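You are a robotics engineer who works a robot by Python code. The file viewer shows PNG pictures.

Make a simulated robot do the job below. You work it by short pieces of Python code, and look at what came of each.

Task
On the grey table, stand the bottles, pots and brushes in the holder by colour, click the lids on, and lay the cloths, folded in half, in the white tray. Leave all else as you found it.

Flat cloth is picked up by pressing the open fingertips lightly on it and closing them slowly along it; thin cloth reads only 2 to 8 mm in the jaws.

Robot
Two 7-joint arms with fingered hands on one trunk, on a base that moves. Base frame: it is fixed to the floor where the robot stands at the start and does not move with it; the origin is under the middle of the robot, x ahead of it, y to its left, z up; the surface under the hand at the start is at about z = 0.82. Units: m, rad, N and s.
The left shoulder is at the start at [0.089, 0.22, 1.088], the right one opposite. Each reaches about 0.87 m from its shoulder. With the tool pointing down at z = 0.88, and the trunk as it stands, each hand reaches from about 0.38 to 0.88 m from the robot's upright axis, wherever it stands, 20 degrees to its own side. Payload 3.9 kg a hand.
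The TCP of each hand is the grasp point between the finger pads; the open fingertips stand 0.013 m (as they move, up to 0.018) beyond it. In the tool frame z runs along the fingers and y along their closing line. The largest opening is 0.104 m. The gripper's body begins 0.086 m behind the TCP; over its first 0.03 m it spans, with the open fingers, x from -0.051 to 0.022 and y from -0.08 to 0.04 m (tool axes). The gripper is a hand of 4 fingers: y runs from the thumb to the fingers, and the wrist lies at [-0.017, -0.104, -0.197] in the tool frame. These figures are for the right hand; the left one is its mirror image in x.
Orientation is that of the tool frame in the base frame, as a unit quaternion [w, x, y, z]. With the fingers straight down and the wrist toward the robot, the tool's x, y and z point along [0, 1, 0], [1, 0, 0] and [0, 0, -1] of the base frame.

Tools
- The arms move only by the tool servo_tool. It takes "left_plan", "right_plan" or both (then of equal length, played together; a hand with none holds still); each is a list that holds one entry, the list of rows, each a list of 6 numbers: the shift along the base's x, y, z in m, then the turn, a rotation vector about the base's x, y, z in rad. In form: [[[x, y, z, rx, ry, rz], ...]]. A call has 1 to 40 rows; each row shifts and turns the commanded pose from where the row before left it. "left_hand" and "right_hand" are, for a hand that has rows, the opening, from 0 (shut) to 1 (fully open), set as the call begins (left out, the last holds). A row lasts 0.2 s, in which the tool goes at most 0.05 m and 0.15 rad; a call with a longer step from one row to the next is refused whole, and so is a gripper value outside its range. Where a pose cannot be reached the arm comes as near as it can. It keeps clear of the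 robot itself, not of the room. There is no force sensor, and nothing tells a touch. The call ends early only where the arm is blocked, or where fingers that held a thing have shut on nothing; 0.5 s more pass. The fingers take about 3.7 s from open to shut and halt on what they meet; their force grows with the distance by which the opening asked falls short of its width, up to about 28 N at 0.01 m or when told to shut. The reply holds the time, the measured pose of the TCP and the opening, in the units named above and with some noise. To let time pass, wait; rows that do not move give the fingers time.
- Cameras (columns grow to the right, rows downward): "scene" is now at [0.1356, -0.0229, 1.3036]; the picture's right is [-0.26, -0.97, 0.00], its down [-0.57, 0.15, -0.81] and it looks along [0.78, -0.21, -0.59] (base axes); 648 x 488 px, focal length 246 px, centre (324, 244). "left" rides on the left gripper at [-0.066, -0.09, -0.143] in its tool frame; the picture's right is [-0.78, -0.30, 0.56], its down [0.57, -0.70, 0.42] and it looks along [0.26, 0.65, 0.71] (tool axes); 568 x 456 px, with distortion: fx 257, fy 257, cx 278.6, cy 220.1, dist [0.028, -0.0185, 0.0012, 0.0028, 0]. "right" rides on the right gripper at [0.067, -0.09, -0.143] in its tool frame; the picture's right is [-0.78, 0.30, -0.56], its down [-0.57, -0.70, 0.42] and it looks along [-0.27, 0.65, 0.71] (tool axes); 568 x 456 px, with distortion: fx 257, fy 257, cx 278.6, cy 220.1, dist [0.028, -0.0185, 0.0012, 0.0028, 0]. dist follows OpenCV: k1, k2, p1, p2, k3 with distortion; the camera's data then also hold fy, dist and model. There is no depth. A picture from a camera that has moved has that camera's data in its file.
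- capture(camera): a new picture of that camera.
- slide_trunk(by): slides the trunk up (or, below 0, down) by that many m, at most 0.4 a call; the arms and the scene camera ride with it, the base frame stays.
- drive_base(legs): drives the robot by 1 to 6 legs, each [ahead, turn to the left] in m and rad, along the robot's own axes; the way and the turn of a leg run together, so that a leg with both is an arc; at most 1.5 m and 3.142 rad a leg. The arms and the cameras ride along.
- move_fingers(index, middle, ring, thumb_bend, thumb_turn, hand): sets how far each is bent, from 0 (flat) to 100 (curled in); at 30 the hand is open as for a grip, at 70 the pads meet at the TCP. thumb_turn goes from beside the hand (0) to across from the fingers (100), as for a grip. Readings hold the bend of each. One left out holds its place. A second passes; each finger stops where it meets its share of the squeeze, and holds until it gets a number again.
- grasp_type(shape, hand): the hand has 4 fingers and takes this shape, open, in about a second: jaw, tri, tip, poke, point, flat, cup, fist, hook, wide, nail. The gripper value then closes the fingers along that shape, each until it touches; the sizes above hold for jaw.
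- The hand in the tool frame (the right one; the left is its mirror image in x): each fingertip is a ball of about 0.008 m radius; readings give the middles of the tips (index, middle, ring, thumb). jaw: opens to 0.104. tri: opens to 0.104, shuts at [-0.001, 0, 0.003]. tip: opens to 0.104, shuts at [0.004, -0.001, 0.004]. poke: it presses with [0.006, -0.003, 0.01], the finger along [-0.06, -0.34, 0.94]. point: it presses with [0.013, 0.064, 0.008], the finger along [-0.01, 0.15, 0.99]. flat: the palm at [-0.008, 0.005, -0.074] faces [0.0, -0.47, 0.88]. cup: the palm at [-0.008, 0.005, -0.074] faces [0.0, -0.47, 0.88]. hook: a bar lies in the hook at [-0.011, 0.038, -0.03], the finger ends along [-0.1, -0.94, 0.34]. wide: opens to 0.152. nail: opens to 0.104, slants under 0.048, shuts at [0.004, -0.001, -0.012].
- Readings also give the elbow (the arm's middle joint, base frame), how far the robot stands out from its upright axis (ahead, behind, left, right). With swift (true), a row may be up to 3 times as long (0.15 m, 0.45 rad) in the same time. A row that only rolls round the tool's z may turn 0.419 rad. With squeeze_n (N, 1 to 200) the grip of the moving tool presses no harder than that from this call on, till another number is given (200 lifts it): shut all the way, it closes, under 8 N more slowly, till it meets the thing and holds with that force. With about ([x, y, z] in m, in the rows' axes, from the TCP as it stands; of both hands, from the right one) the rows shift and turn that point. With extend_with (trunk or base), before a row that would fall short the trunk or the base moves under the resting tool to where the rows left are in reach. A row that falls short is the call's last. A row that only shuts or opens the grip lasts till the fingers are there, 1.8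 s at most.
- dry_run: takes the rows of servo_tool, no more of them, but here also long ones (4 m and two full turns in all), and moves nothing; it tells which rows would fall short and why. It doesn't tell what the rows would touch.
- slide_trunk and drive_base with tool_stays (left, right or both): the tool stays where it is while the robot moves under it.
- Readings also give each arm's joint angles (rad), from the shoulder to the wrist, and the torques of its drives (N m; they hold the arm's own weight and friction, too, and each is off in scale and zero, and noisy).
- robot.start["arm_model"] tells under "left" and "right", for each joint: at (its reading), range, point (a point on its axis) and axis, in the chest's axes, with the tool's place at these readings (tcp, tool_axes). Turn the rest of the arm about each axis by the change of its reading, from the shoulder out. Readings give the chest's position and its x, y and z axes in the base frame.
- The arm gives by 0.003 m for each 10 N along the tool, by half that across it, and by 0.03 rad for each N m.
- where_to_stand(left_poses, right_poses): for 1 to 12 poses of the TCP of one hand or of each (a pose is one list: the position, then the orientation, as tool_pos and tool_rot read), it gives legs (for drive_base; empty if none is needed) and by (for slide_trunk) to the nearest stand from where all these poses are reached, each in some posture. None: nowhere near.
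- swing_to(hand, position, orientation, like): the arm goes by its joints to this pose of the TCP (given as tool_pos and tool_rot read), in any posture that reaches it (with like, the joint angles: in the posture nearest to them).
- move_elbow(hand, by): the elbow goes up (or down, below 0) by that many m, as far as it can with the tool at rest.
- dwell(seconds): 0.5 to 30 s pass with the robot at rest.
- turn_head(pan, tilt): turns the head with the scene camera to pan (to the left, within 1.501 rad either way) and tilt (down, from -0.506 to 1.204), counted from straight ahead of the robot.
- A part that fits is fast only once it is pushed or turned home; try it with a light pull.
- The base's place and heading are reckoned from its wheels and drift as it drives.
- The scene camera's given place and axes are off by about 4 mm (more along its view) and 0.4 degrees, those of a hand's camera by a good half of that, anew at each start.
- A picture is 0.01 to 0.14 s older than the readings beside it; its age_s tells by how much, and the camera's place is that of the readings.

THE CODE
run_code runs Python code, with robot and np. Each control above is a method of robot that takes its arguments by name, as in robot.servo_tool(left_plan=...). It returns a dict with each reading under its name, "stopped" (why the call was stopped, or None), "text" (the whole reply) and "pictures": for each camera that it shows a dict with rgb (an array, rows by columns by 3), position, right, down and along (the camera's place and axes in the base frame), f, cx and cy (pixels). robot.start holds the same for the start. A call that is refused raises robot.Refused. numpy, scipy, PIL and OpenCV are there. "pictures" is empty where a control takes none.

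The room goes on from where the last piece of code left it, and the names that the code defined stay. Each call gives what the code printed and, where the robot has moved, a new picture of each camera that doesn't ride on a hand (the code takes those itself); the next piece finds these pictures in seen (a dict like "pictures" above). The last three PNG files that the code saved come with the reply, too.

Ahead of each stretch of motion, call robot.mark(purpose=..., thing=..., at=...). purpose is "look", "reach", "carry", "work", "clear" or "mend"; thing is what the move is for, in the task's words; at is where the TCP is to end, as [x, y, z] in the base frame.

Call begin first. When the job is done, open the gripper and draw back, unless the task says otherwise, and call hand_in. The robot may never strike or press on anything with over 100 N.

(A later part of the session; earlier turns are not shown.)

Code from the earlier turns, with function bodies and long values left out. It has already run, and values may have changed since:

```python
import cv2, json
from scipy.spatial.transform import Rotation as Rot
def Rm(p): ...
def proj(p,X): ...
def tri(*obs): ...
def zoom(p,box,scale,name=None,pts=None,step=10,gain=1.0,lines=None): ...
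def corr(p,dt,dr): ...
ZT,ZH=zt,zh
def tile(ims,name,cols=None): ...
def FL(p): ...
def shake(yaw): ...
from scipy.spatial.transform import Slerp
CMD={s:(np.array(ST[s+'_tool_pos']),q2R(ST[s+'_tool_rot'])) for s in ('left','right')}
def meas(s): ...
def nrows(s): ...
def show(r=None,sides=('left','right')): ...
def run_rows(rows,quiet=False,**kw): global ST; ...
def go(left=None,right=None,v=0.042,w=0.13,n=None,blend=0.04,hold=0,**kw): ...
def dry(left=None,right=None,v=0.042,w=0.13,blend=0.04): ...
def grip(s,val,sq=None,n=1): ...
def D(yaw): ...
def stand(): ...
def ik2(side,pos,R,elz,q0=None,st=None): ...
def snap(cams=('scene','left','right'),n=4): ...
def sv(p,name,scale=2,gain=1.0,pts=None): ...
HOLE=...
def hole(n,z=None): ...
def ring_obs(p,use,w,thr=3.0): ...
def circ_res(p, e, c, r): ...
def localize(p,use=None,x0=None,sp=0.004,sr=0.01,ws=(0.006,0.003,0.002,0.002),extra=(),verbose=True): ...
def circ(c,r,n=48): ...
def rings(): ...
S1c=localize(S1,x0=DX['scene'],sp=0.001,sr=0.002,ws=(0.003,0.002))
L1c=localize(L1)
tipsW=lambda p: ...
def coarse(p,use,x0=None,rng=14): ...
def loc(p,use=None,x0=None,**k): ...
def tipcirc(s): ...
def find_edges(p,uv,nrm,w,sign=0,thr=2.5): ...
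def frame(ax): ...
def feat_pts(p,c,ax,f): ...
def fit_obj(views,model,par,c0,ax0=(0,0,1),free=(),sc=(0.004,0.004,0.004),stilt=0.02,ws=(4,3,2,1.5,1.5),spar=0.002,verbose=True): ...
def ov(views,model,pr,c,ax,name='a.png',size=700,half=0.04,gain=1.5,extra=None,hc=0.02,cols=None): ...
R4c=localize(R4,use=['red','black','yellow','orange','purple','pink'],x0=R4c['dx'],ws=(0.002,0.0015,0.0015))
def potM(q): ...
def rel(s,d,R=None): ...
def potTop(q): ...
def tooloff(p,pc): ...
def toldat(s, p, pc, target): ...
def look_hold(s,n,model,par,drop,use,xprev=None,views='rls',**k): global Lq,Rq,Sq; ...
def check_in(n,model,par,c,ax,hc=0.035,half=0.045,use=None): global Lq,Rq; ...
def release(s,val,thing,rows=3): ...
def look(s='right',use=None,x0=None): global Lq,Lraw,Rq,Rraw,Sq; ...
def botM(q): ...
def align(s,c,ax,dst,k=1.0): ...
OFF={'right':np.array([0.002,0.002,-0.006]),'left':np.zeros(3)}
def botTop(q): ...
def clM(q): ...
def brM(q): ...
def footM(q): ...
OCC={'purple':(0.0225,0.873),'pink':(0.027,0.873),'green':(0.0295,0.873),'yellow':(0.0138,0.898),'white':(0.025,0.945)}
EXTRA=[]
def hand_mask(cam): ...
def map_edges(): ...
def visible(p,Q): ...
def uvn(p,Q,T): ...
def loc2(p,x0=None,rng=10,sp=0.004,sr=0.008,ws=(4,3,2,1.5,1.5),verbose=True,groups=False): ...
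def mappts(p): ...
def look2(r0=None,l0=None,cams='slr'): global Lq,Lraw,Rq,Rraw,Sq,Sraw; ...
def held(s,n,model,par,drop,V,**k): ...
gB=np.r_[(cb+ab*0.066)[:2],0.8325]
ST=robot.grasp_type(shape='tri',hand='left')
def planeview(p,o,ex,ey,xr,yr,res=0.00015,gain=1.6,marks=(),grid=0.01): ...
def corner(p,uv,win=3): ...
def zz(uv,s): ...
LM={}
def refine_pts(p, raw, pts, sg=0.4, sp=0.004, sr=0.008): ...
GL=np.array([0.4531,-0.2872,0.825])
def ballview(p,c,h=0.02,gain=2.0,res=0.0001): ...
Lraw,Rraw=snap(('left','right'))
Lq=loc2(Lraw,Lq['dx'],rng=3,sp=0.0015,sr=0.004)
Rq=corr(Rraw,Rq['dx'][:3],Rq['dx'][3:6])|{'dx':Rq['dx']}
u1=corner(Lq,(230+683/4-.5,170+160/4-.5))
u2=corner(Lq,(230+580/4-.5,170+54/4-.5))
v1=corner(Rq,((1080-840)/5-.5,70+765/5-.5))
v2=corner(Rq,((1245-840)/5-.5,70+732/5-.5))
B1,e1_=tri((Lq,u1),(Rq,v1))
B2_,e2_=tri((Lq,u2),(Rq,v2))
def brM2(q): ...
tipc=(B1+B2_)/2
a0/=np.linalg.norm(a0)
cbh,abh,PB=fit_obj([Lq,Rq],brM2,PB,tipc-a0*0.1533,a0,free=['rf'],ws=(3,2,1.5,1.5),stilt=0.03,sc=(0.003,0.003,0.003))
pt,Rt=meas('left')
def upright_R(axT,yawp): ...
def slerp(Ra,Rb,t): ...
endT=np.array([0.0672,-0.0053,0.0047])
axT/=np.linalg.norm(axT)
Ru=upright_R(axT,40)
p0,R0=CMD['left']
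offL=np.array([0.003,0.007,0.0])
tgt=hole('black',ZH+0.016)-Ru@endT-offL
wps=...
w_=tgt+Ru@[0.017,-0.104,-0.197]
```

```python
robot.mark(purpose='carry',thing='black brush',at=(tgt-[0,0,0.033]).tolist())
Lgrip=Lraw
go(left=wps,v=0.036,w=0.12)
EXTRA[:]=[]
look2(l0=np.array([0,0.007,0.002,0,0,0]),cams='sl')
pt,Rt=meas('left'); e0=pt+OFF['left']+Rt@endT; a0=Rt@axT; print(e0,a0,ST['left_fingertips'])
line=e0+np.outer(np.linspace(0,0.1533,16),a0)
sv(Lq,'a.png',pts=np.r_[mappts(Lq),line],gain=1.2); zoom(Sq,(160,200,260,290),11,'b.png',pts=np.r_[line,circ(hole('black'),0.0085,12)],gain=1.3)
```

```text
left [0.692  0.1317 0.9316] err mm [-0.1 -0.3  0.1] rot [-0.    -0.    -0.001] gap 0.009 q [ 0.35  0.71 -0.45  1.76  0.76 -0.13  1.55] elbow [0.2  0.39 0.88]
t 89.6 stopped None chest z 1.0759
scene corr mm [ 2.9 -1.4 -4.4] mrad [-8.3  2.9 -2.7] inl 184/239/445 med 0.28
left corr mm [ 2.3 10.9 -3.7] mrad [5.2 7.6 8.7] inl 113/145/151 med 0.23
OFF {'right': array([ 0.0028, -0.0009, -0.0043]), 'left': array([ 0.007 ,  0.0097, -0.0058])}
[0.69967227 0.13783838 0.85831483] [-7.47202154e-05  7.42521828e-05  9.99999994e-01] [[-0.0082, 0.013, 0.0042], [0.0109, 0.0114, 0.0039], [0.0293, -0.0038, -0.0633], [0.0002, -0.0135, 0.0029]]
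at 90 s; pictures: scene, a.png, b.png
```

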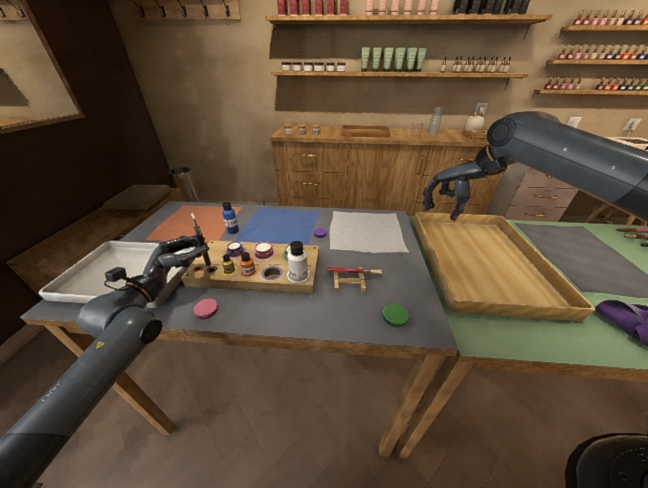

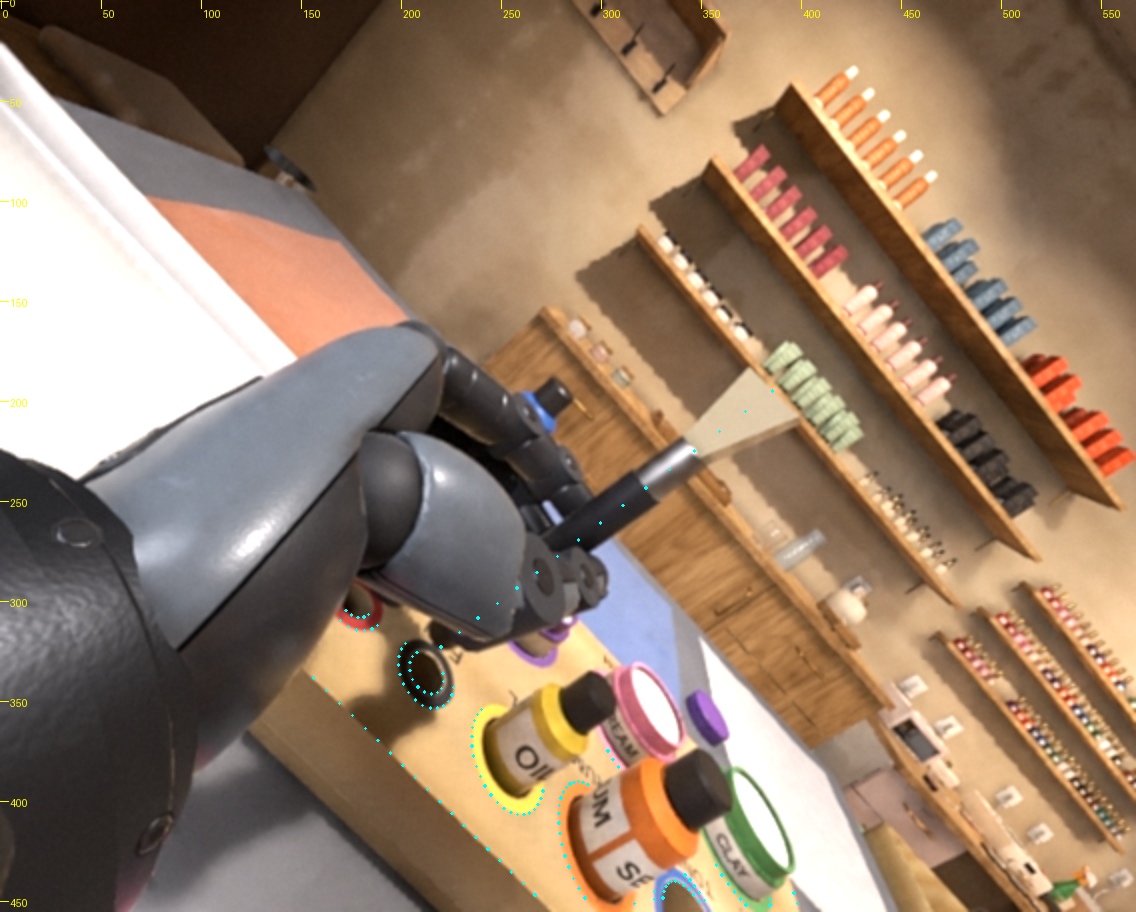

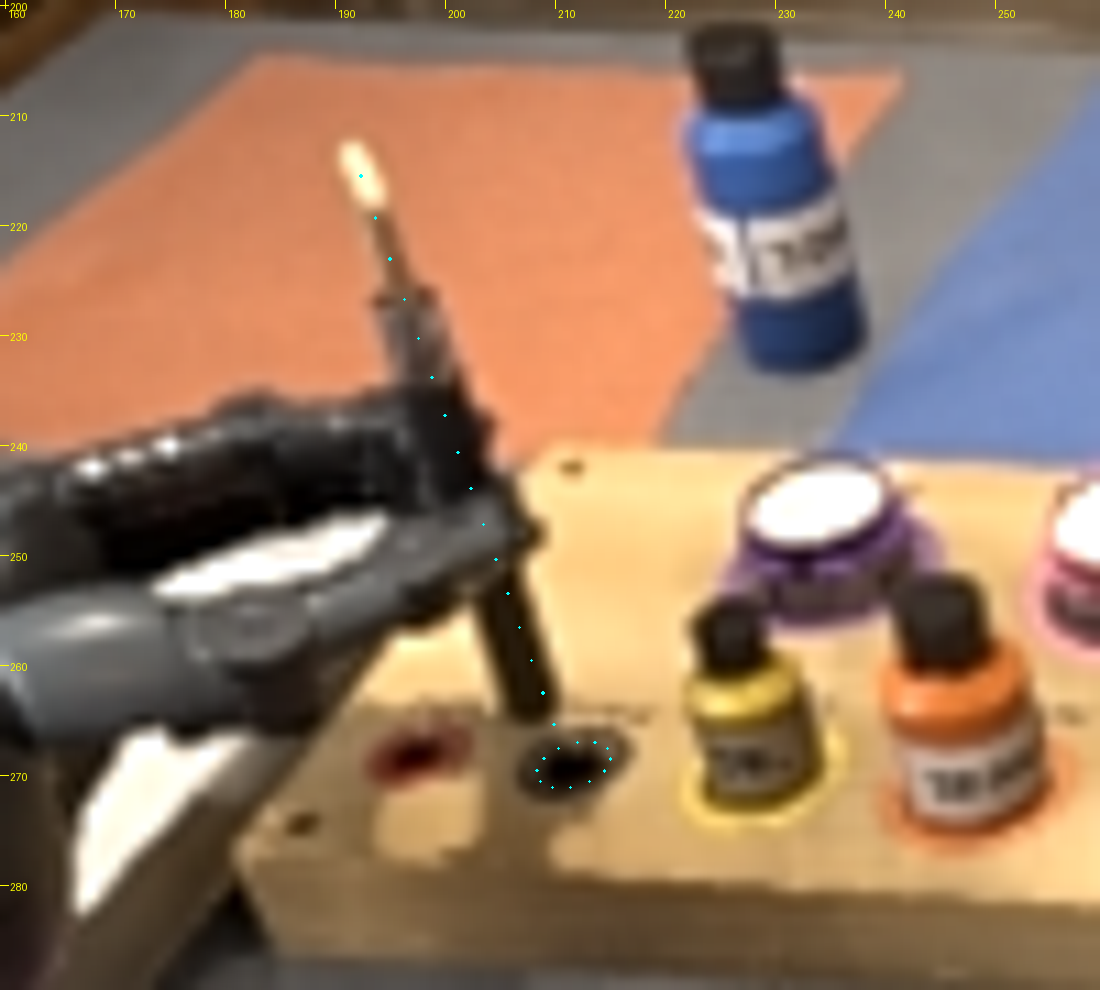

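```python
def brM3(q): return [('s',q['r'],0.004,0.034,1),('s',q['r'],0.003,0.008,1),('s',q['r'],0.082,0.1,1),('s',q['rf'],0.106,0.12),('c',q['r']-0.0017,0.0,'near',1)]
def masks(Lq,Sq,tcp):
    m=np.zeros((456,568),np.uint8)
    cv2.fillPoly(m,[np.array([(150,280),(200,295),(222,306),(232,316),(246,322),(270,322),(306,305),(306,275),(292,270),(275,265),(268,255),(150,200)],np.int32)],1); Lq['mask']=m>0
    u=proj(Sq,tcp)[0]; m=np.zeros((488,648),np.uint8); m[int(u[1])-10:int(u[1])+10]=1; Sq['mask']=m>0
Sq=loc2(snap(('scene',),n=12)[0],Sq['dx'],rng=0,sp=0.0005,sr=0.001,ws=(1.5,1.5))
masks(Lq,Sq,pt+OFF['left'])
PB=dict(r=0.0073,rf=0.0066)
cbh,abh,PB=fit_obj([Lq,Sq],brM3,PB,e0+[0,0.003,0.005],a0,free=['rf'],ws=(4,3,2,1.5,1.5),stilt=0.05,sc=(0.004,0.004,0.004))
print('to hole mm',((hole('black')-cbh)*1000).round(2))
ov([Lq,Sq],brM3,PB,cbh,abh,half=0.075,hc=0.055,gain=1.5,extra=circ(hole('black'),0.0085,16),size=800)
zoom(Lq,(185,290,265,365),10,'b.png',gain=1.8,pts=np.r_[circ(cbh,0.0056,16),circ(hole('black'),0.0085,16),circ(hole('black'),0.0138,16)])
```

```text
scene corr mm [ 3.  -1.4 -4.4] mrad [-8.4  3.  -2.7] inl 185/239/445 med 0.28
c [0.6978 0.1444 0.8645] ax [ 0.025 -0.028  0.999] sd mm [0.45 0.28 0.39] {'rf': np.float64(3.23)} inl [('l', 60), ('s', 53)]
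to hole mm [ -2.04  -8.94 -16.43]
at 90 s; pictures: a.png, b.png
```

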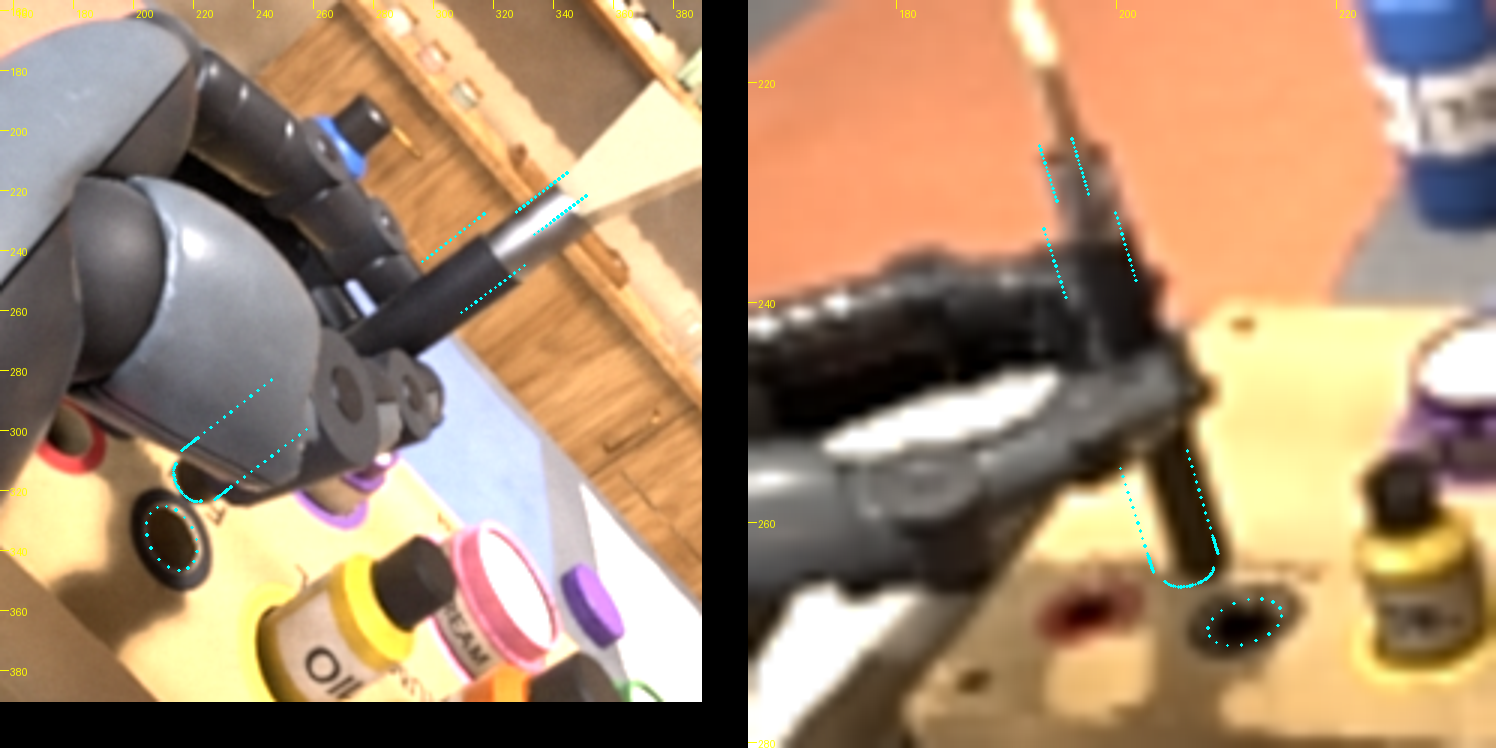

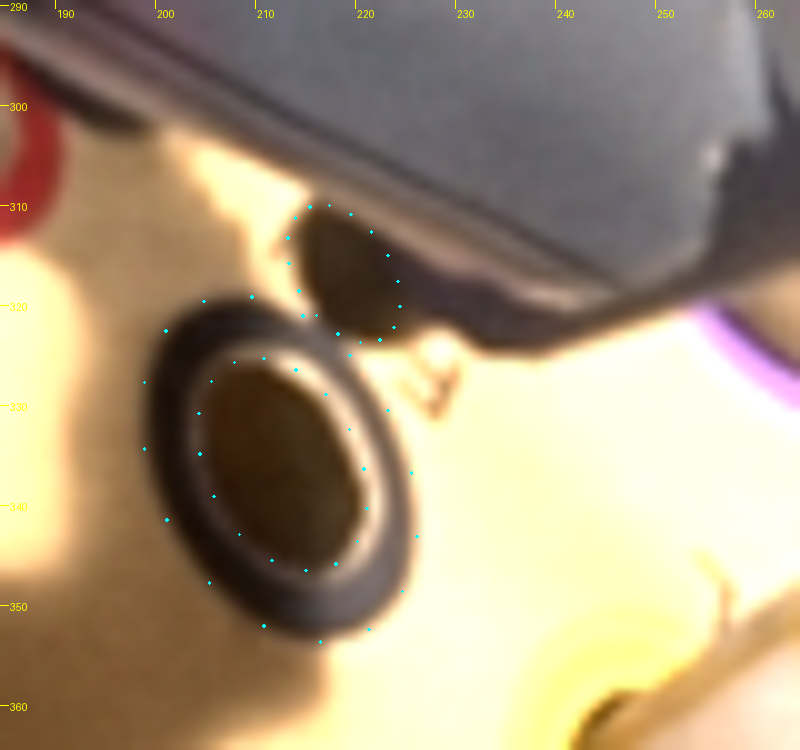

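```python
E0,e=tri((Lq,(219.7,317)),(Sq,(207.8,263.3))); T0,e2=tri((Lq,(387.3,196)),(Sq,(191.8,214.2))); print(E0,e,T0,e2,np.linalg.norm(T0-E0))
a1=(T0-E0)/np.linalg.norm(T0-E0)
PB=dict(r=0.0071,rf=0.0064)
def brM3(q): return [('s',q['r'],0.005,0.032,1),('s',q['r'],0.003,0.008,1),('s',q['r'],0.082,0.1,1),('c',q['r']-0.0017,0.0,'near',1)]
cbh,abh,PB=fit_obj([Lq,Sq],brM3,PB,E0,a1,ws=(2,1.5,1.5),stilt=0.015,sc=(0.002,0.002,0.002))
print('to hole mm',((hole('black')-cbh)*1000).round(2))
ov([Lq,Sq],brM3,PB,cbh,abh,half=0.085,hc=0.07,gain=1.5,extra=np.r_[circ(hole('black'),0.0085,16),[cbh+abh*0.153]],size=900)
zoom(Lq,(185,290,265,365),10,'b.png',gain=1.3,pts=np.r_[circ(cbh,0.0054,16),circ(cbh+abh*0.003,0.0071,16)])
```

```text
[0.7012435  0.14184344 0.86344223] [0.0014, 0.0014] [0.70008874 0.13733536 1.01331828] [0.0017, 0.0017] 0.14994827877788458
c [0.6977 0.1443 0.8646] ax [-0.009 -0.025  1.   ] sd mm [0.4  0.26 0.36] {} inl [('l', 33), ('s', 39)]
to hole mm [ -1.94  -8.92 -16.5 ]
at 90 s; pictures: a.png, b.png
```

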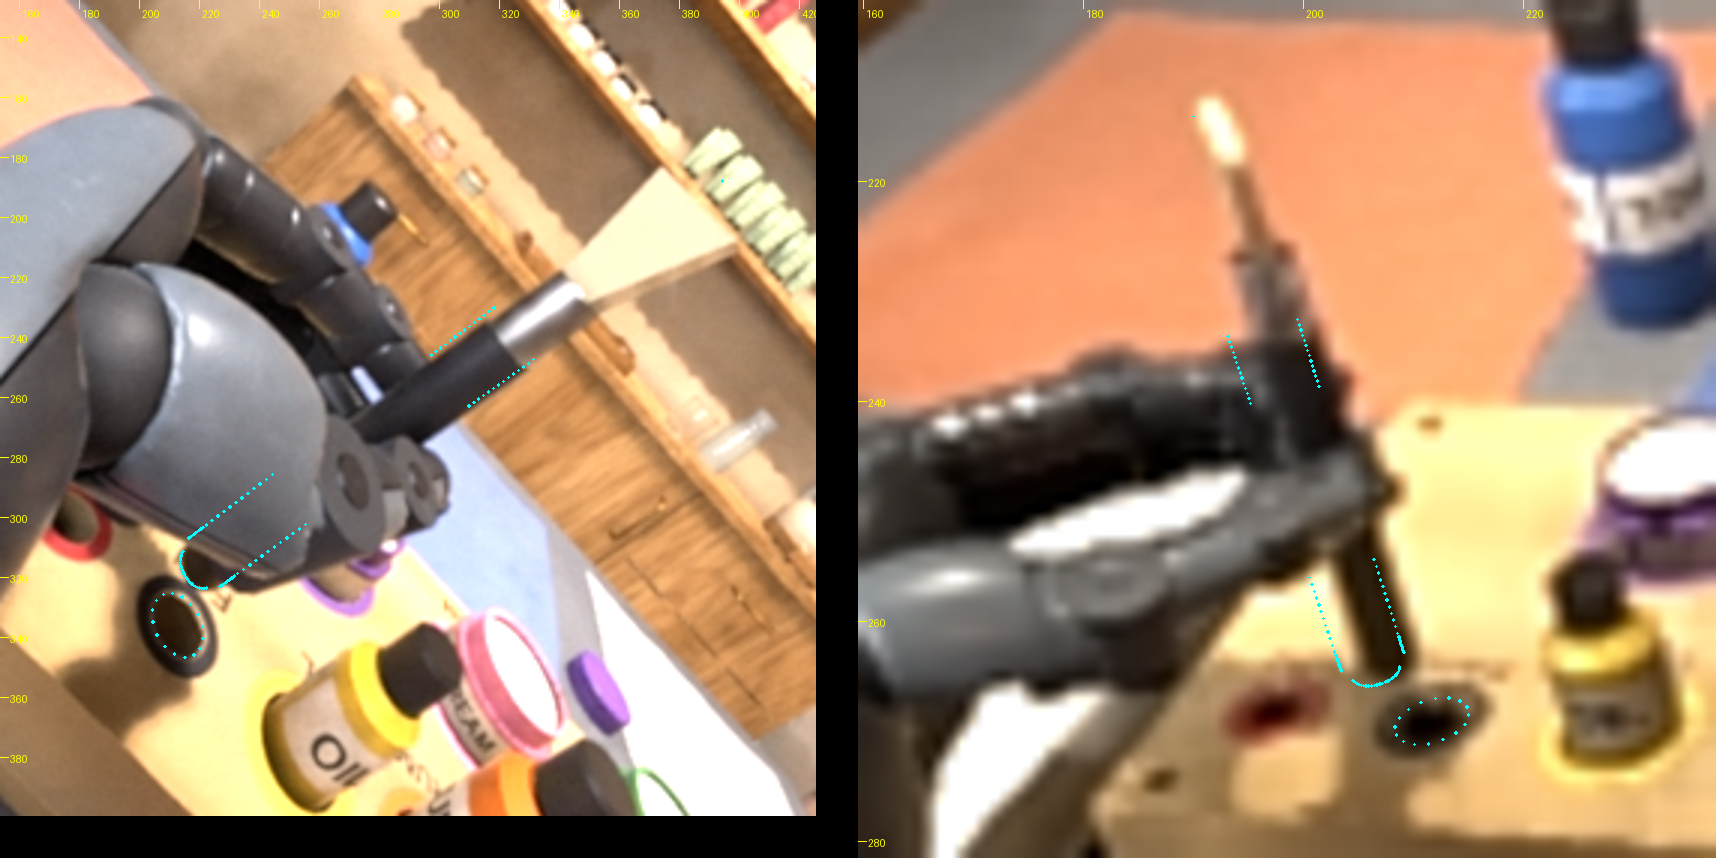

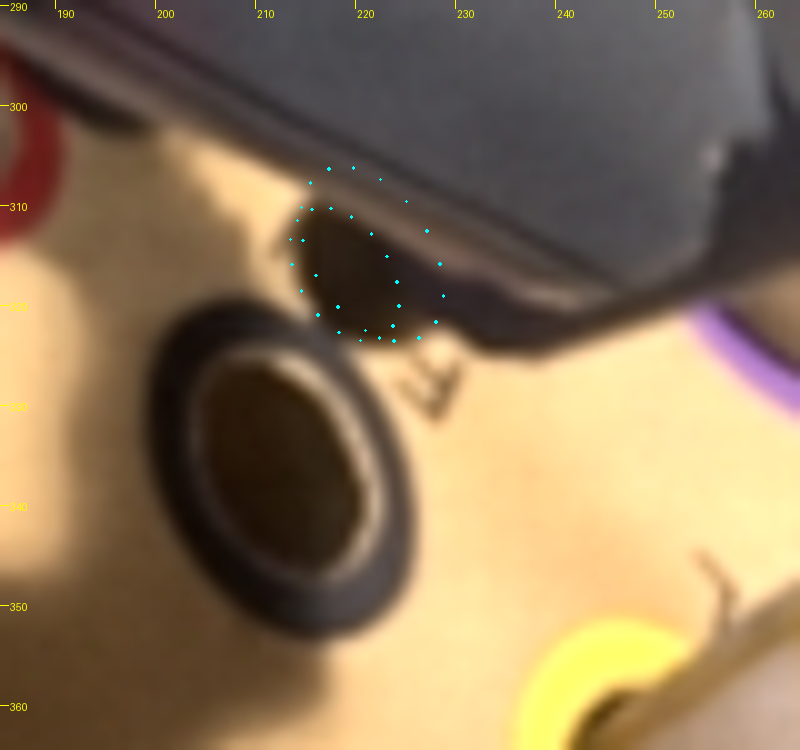

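```python
uv,nr,Q=feat_pts(Sq,E0,a1,('s',0.007,0.01,0.03)); print(((uv-proj(Sq,E0+a1*0.02))*nr).sum(1)[[0,-1]])
_fp=feat_pts
def feat_pts(p,c,ax,f):
    uv,nr,Q=_fp(p,c,ax,f)
    if f[0]=='s':
        a=ax/np.linalg.norm(ax); C_=proj(p,c+np.outer((Q-c)@a,a)); nr=nr*np.sign(((uv-C_)*nr).sum(1)+1e-9)[:,None]
    return uv,nr,Q
cbh,abh,PB=fit_obj([Lq,Sq],brM3,PB,E0,a1,ws=(2,1.5,1.5),stilt=0.015,sc=(0.002,0.002,0.002))
print('to hole mm',((hole('black')-cbh)*1000).round(2))
ov([Lq,Sq],brM3,PB,cbh,abh,half=0.085,hc=0.07,gain=1.3,extra=np.r_[circ(hole('black'),0.0085,16),[cbh+abh*0.153]],size=900)
zoom(Lq,(185,290,265,365),10,'b.png',gain=1.3,pts=np.r_[circ(cbh,0.0054,16),circ(cbh+abh*0.003,0.0071,16)])
```

```text
[-2.93448697 -2.96001846]
c [0.7008 0.1415 0.8615] ax [-0.011 -0.03   0.999] sd mm [0.36 0.23 0.33] {} inl [('l', 58), ('s', 84)]
to hole mm [ -5.03  -6.09 -13.44]
at 90 s; pictures: a.png, b.png
```

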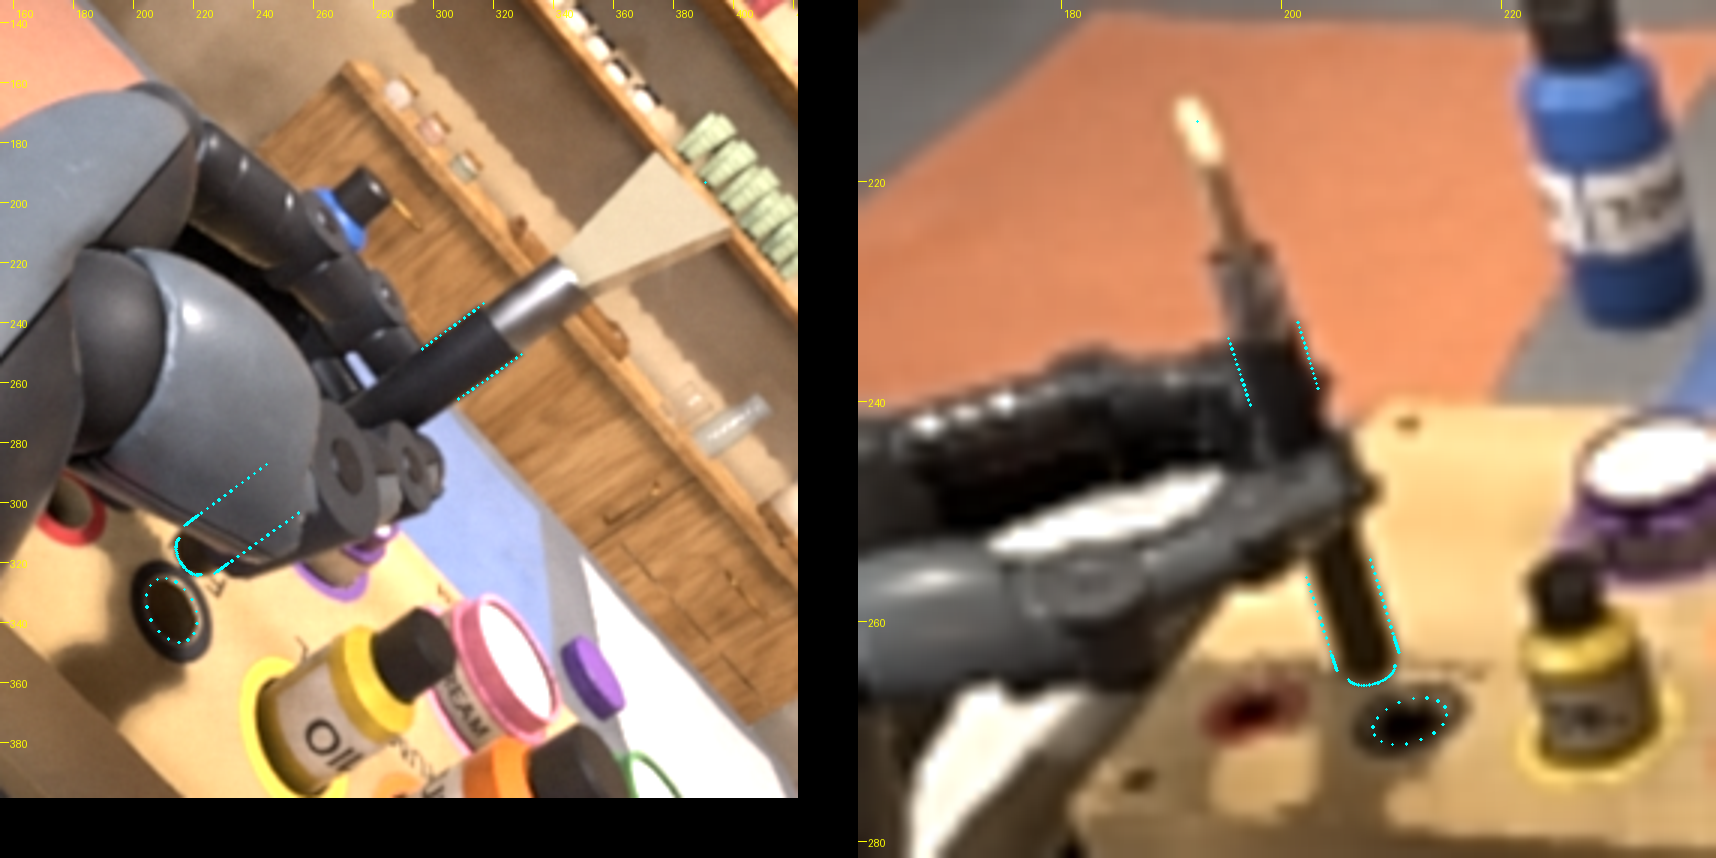

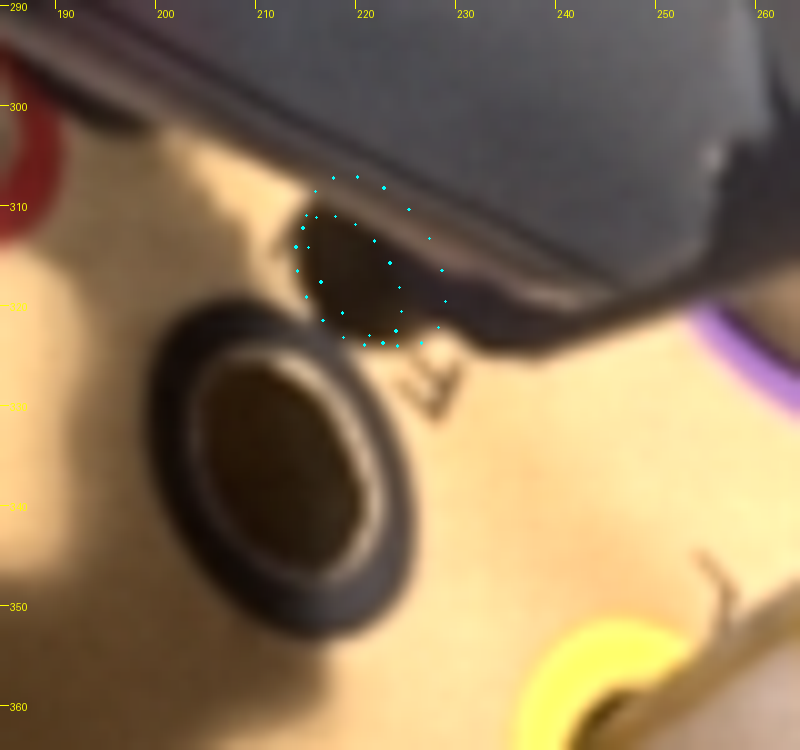

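```python
d=hole('black',ZH+0.003)-cbh
go(left=[rel('left',d*[1,1,0.7])+(0.002,),rel('left',d)],v=0.007)
def look_brush(n,c,a,par):
    global Sq,Lq,Lraw
    Lraw=snap(('left',))[0]; Lq=loc2(Lraw,Lq['dx'],rng=3,sp=0.002,sr=0.005); OFF['left']=tooloff(Lraw,Lq)
    Sq=loc2(snap(('scene',),n=12)[0],Sq['dx'],rng=0,sp=0.0005,sr=0.001,ws=(1.5,1.5))
    masks(Lq,Sq,meas('left')[0]+OFF['left'])
    c,a,_=fit_obj([Lq,Sq],brM3,par,c,a,ws=(2,1.5,1.5),stilt=0.015,sc=(0.002,0.002,0.002))
    print('to hole mm',((hole(n)-c)*1000).round(2),'TCP true',(meas('left')[0]+OFF['left']).round(4))
    u=proj(Lq,c)[0].astype(int); v=proj(Sq,c)[0].astype(int)
    tile([zoom(Lq,(u[0]-40,u[1]-35,u[0]+40,u[1]+40),9,gain=1.3,pts=np.r_[circ(c,par['r']-0.0017,16),circ(hole(n),HOLE[n][2],16)]),zoom(Sq,(v[0]-35,v[1]-55,v[0]+30,v[1]+15),10,gain=1.3,pts=np.r_[c+np.outer(np.linspace(0,0.153,16),a),circ(hole(n),HOLE[n][2],12)])],'a.png')
    return c,a
cbh,abh=look_brush('black',cbh+d,abh,PB)
```

```text
left [0.6872 0.1259 0.9215] err mm [0.1 0.  0.4] rot [ 0.003 -0.001 -0.002] gap 0.0096 q [ 0.33  0.68 -0.45  1.76  0.74 -0.13  1.54] elbow [0.19 0.39 0.87]
t 90.7 stopped None chest z 1.0759
left corr mm [ 2.4 10.2 -4. ] mrad [6.4 8.7 9.7] inl 96/123/126 med 0.28
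scene corr mm [ 3.  -1.4 -4.2] mrad [-8.3  3.  -2.6] inl 178/234/445 med 0.28
c [0.6943 0.1352 0.8516] ax [ 0.002 -0.023  1.   ] sd mm [0.41 0.26 0.38] {} inl [('l', 56), ('s', 48)]
to hole mm [ 1.48  0.21 -3.57] TCP true [0.6943 0.1351 0.9152]
at 91 s; pictures: scene, a.png
```

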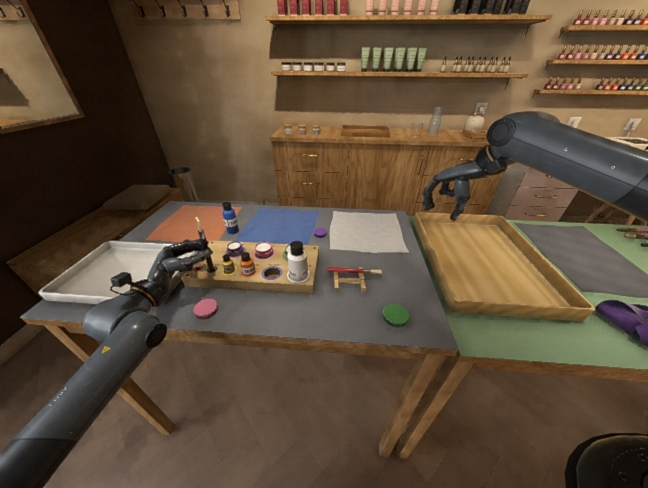

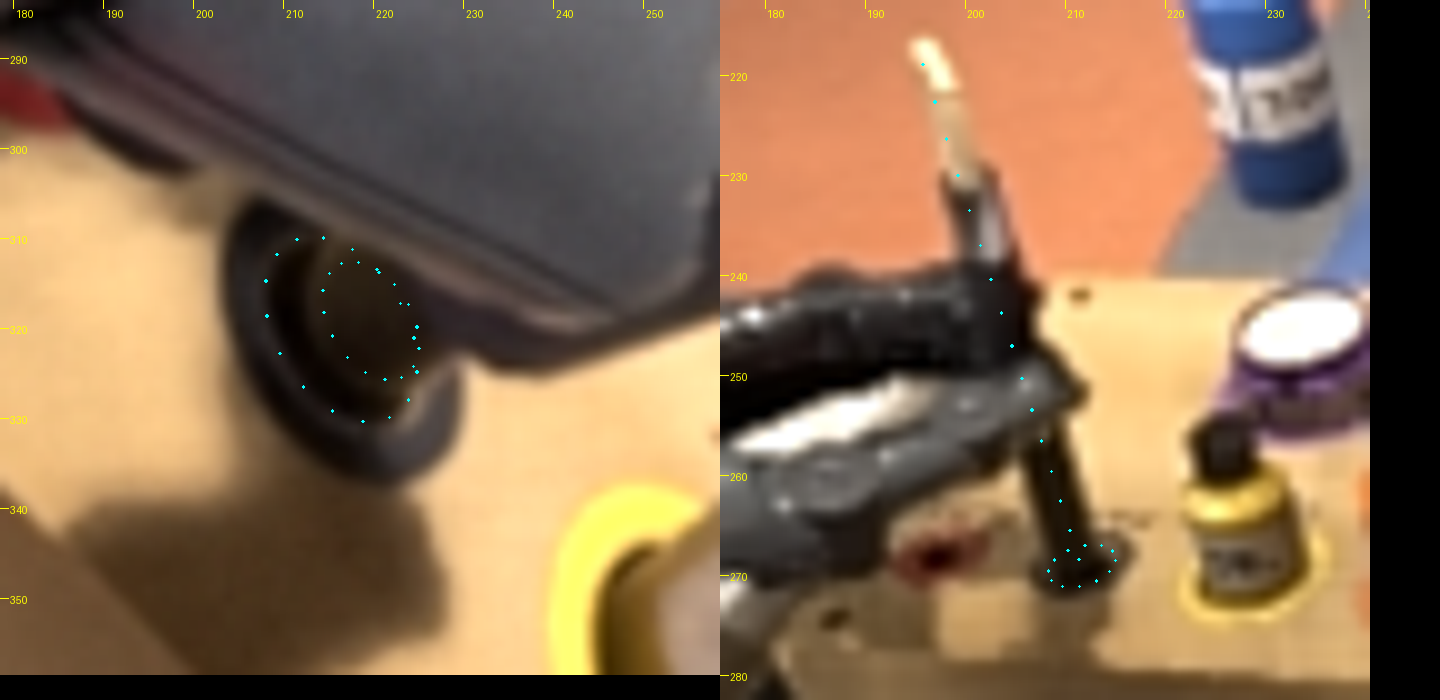

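```python
go(left=[rel('left',[0.0006,0,-0.002])+(0.001,),rel('left',[0.0006,0.0003,-0.0205])],v=0.005)
S_,L_=snap(('scene','left'),n=6)
tile([zoom(L_,(170,170,410,360),4,gain=1.3,step=20),zoom(S_,(170,205,245,285),10,gain=1.3)],'a.png'); print(ST['left_fingertips'],ST['left_joint torques'])
```

```text
left [0.6874 0.1256 0.9009] err mm [-0.3 -0.6  0.3] rot [ 0.003 -0.001 -0.002] gap 0.0096 q [ 0.33  0.68 -0.48  1.73  0.75 -0.08  1.52] elbow [0.19 0.39 0.87]
t 92.2 stopped None chest z 1.0759
[[-0.0082, 0.013, 0.0042], [0.0109, 0.0114, 0.0039], [0.0293, -0.0038, -0.0633], [-0.0009, -0.0129, 0.0028]] [14.12, 6.99, 6.74, 6.39, -1.09, 1.28, -0.09]
at 92 s; pictures: scene, a.png
```

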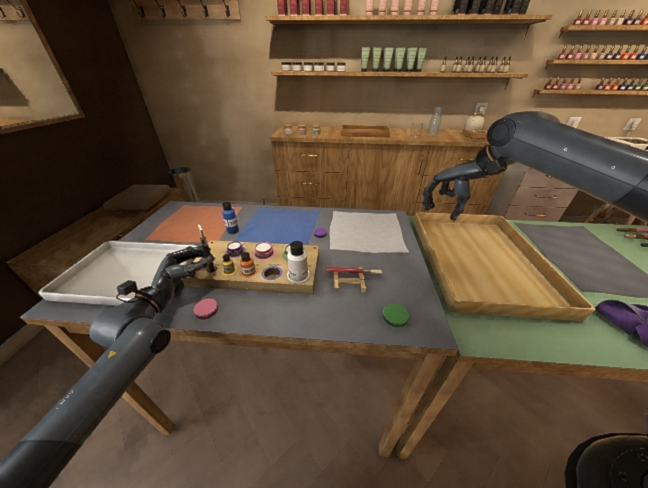

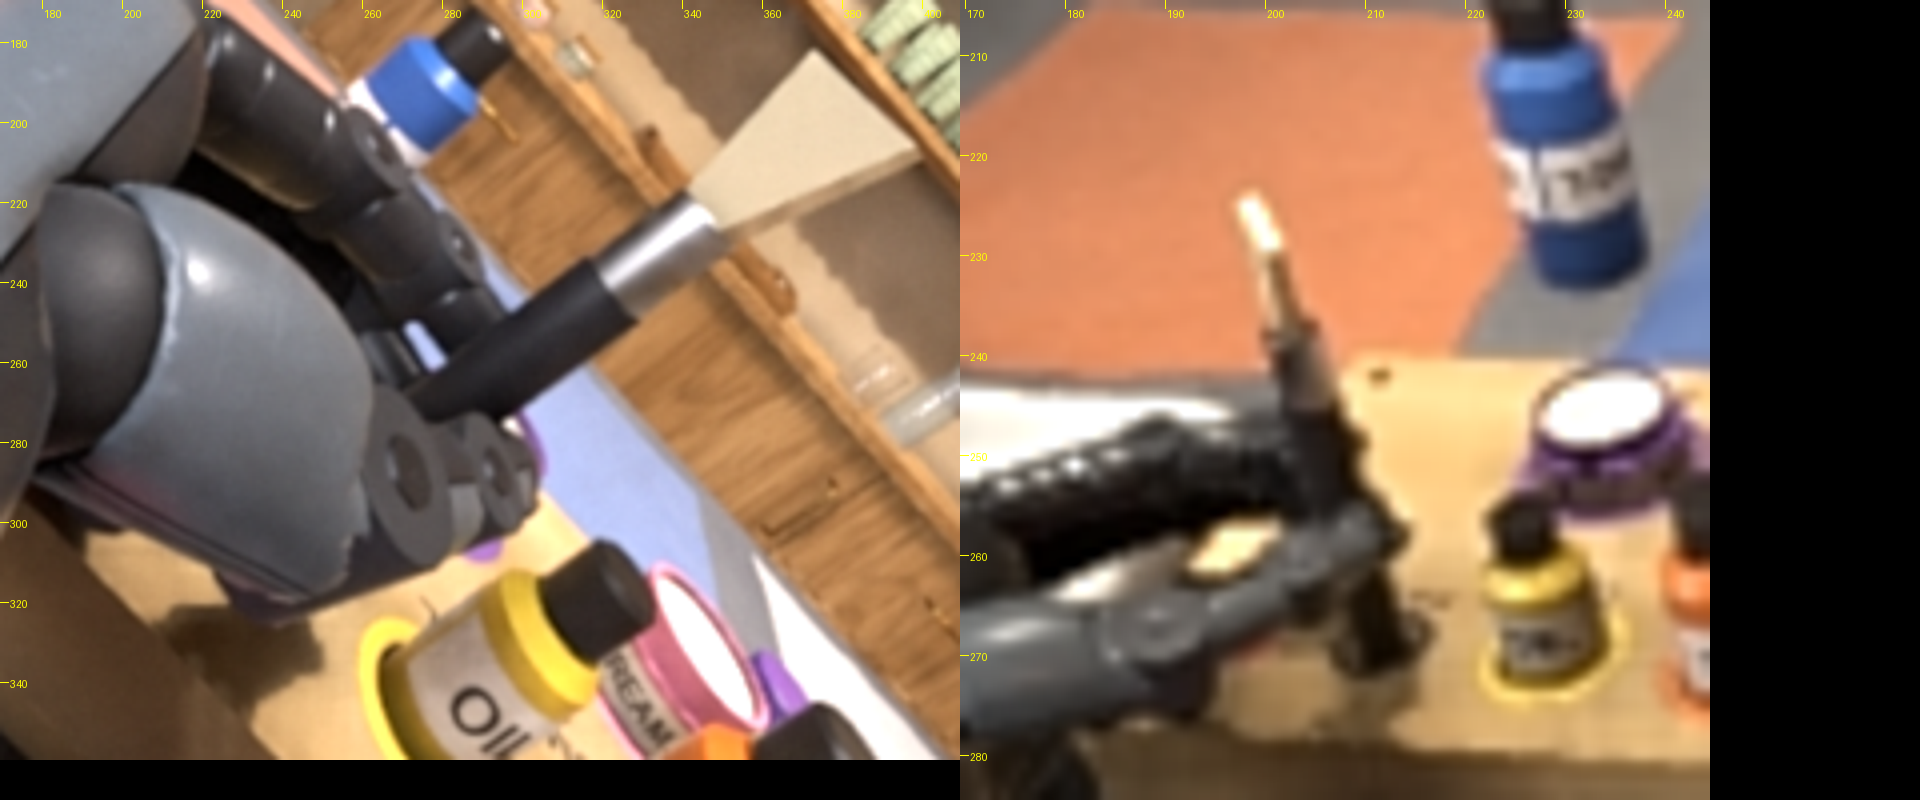

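```python
release('left',0.29,'black brush')
S_,L_=snap(('scene','left'),n=6)
Lq=loc2(L_,Lq['dx'],rng=3,sp=0.002,sr=0.005)
ln=hole('black',0.8223)+np.outer([0,0.1027,0.1233,0.1533],[0,0,1.])
tile([zoom(Lq,(170,170,410,360),4,gain=1.3,step=20,pts=ln),zoom(corr(S_,Sq['dx'][:3],Sq['dx'][3:]),(170,205,245,285),10,gain=1.3,pts=ln)],'a.png'); show(sides=['left'])
```

```text
left corr mm [ 2.4  9.8 -4.4] mrad [6.6 8.3 9.5] inl 95/127/130 med 0.19
left [0.6874 0.1257 0.901 ] err mm [-0.3 -0.5  0.4] rot [ 0.003 -0.001 -0.002] gap 0.0288 q [ 0.33  0.68 -0.48  1.73  0.75 -0.08  1.52] elbow [0.19 0.39 0.87]
t 93.7 stopped None chest z 1.0759
at 94 s; pictures: scene, a.png
```

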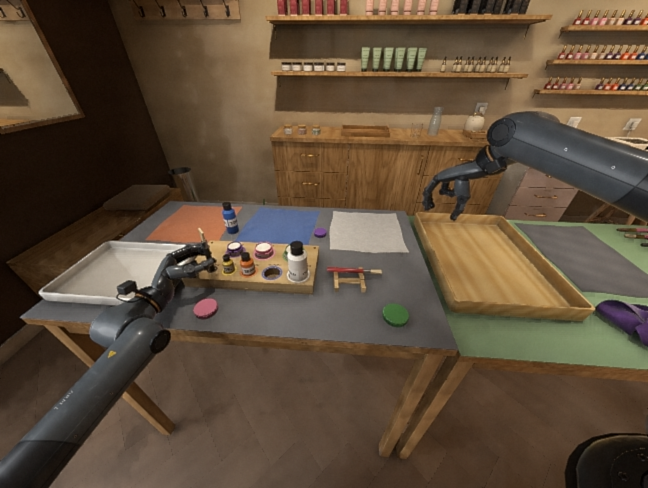

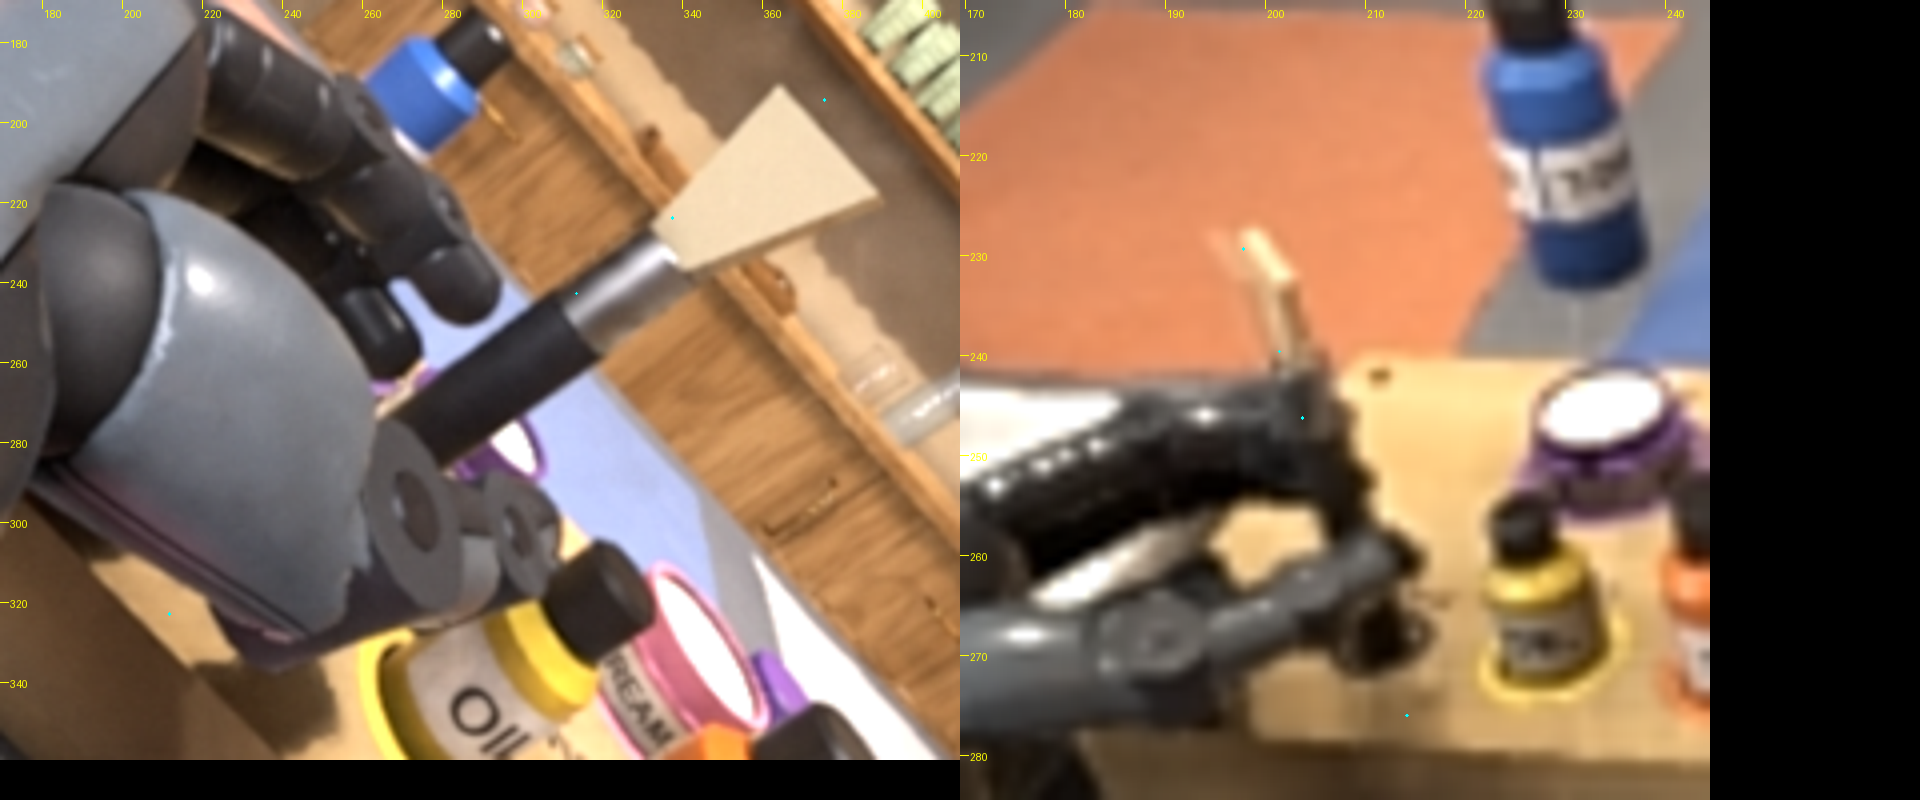

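```python
OCC['black']=(0.009,0.977)
p0,R0=CMD['left']
aR=np.array([-0.263,-0.965,0]); aR/=np.linalg.norm(aR); eR=np.array([0.6274,-0.1665,0.8311]); gR=eR+aR*0.069
RR=D(-15.3); offL=np.array([0.0055,0.001,-0.0025])
back=-R0[:,2]*[1,1,0]
wps=[(p0+back*0.05+[0,0,0.012],None,0.02),([0.60,0.15,0.99],slerp(R0,RR,0.2),0.05),([0.57,-0.08,1.01],slerp(R0,RR,0.85),0.06),(np.r_[gR[:2],1.0]-offL,RR,0.06),(np.r_[gR[:2],0.868]-offL,None)]
dry(left=wps)
robot.mark(purpose='reach',thing='red brush',at=(gR+[0,0,0.003]-offL).tolist())
go(left=wps,left_hand=0.25)
EXTRA[:]=[(GL,0.0288,0)]
Sraw,Lraw,Rraw=snap()
Lq=loc2(Lraw,np.array([0.0025,-0.001,0.001,0.007,-0.0015,0.01]),rng=5,sp=0.002,sr=0.004); OFF['left']=tooloff(Lraw,Lq); print(OFF['left'])
Rq=corr(Rraw,Rq['dx'][:3],Rq['dx'][3:6])|{'dx':Rq['dx']}
tw=tipsW(Lraw)+OFF['left']
ex=np.r_[feat_pts(Lq,eR,aR,('s',0.006,0,0.1))[2],[LM['r1'],LM['r2'],LM['wNL']]]; ex2=np.r_[feat_pts(Rq,eR,aR,('s',0.006,0,0.1))[2],tw[[0,1,3]],[LM['r1'],LM['r2'],LM['wNL']]]
tile([zoom(Lq,(250,160,440,350),4,pts=ex,gain=1.5,step=20),zoom(Rq,(0,70,180,240),4,pts=ex2,gain=1.6,step=20)],'a.png')
```

```text
20 rows: every row is in reach
left fingertips at the last pose, as now bent (base frame): [[0.623, -0.249, 0.867], [0.628, -0.23, 0.867], [0.605, -0.203, 0.925], [0.58, -0.228, 0.868]]
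left [ 0.6032 -0.2344  0.8707] err mm [-0.6 -0.3  0.2] rot [-0.001  0.004 -0.002] gap 0.024 q [ 1.54  0.09 -1.35  1.19  0.9  -1.23  1.26] elbow [0.37 0.13 1.07]
t 98.7 stopped None chest z 1.0757
left corr mm [ 2.6 -1.4  0.7] mrad [ 8.1 -2.2 11.3] inl 67/84/84 med 0.25
[ 0.00546984  0.00075247 -0.0029217 ]
at 99 s; pictures: scene, a.png
```

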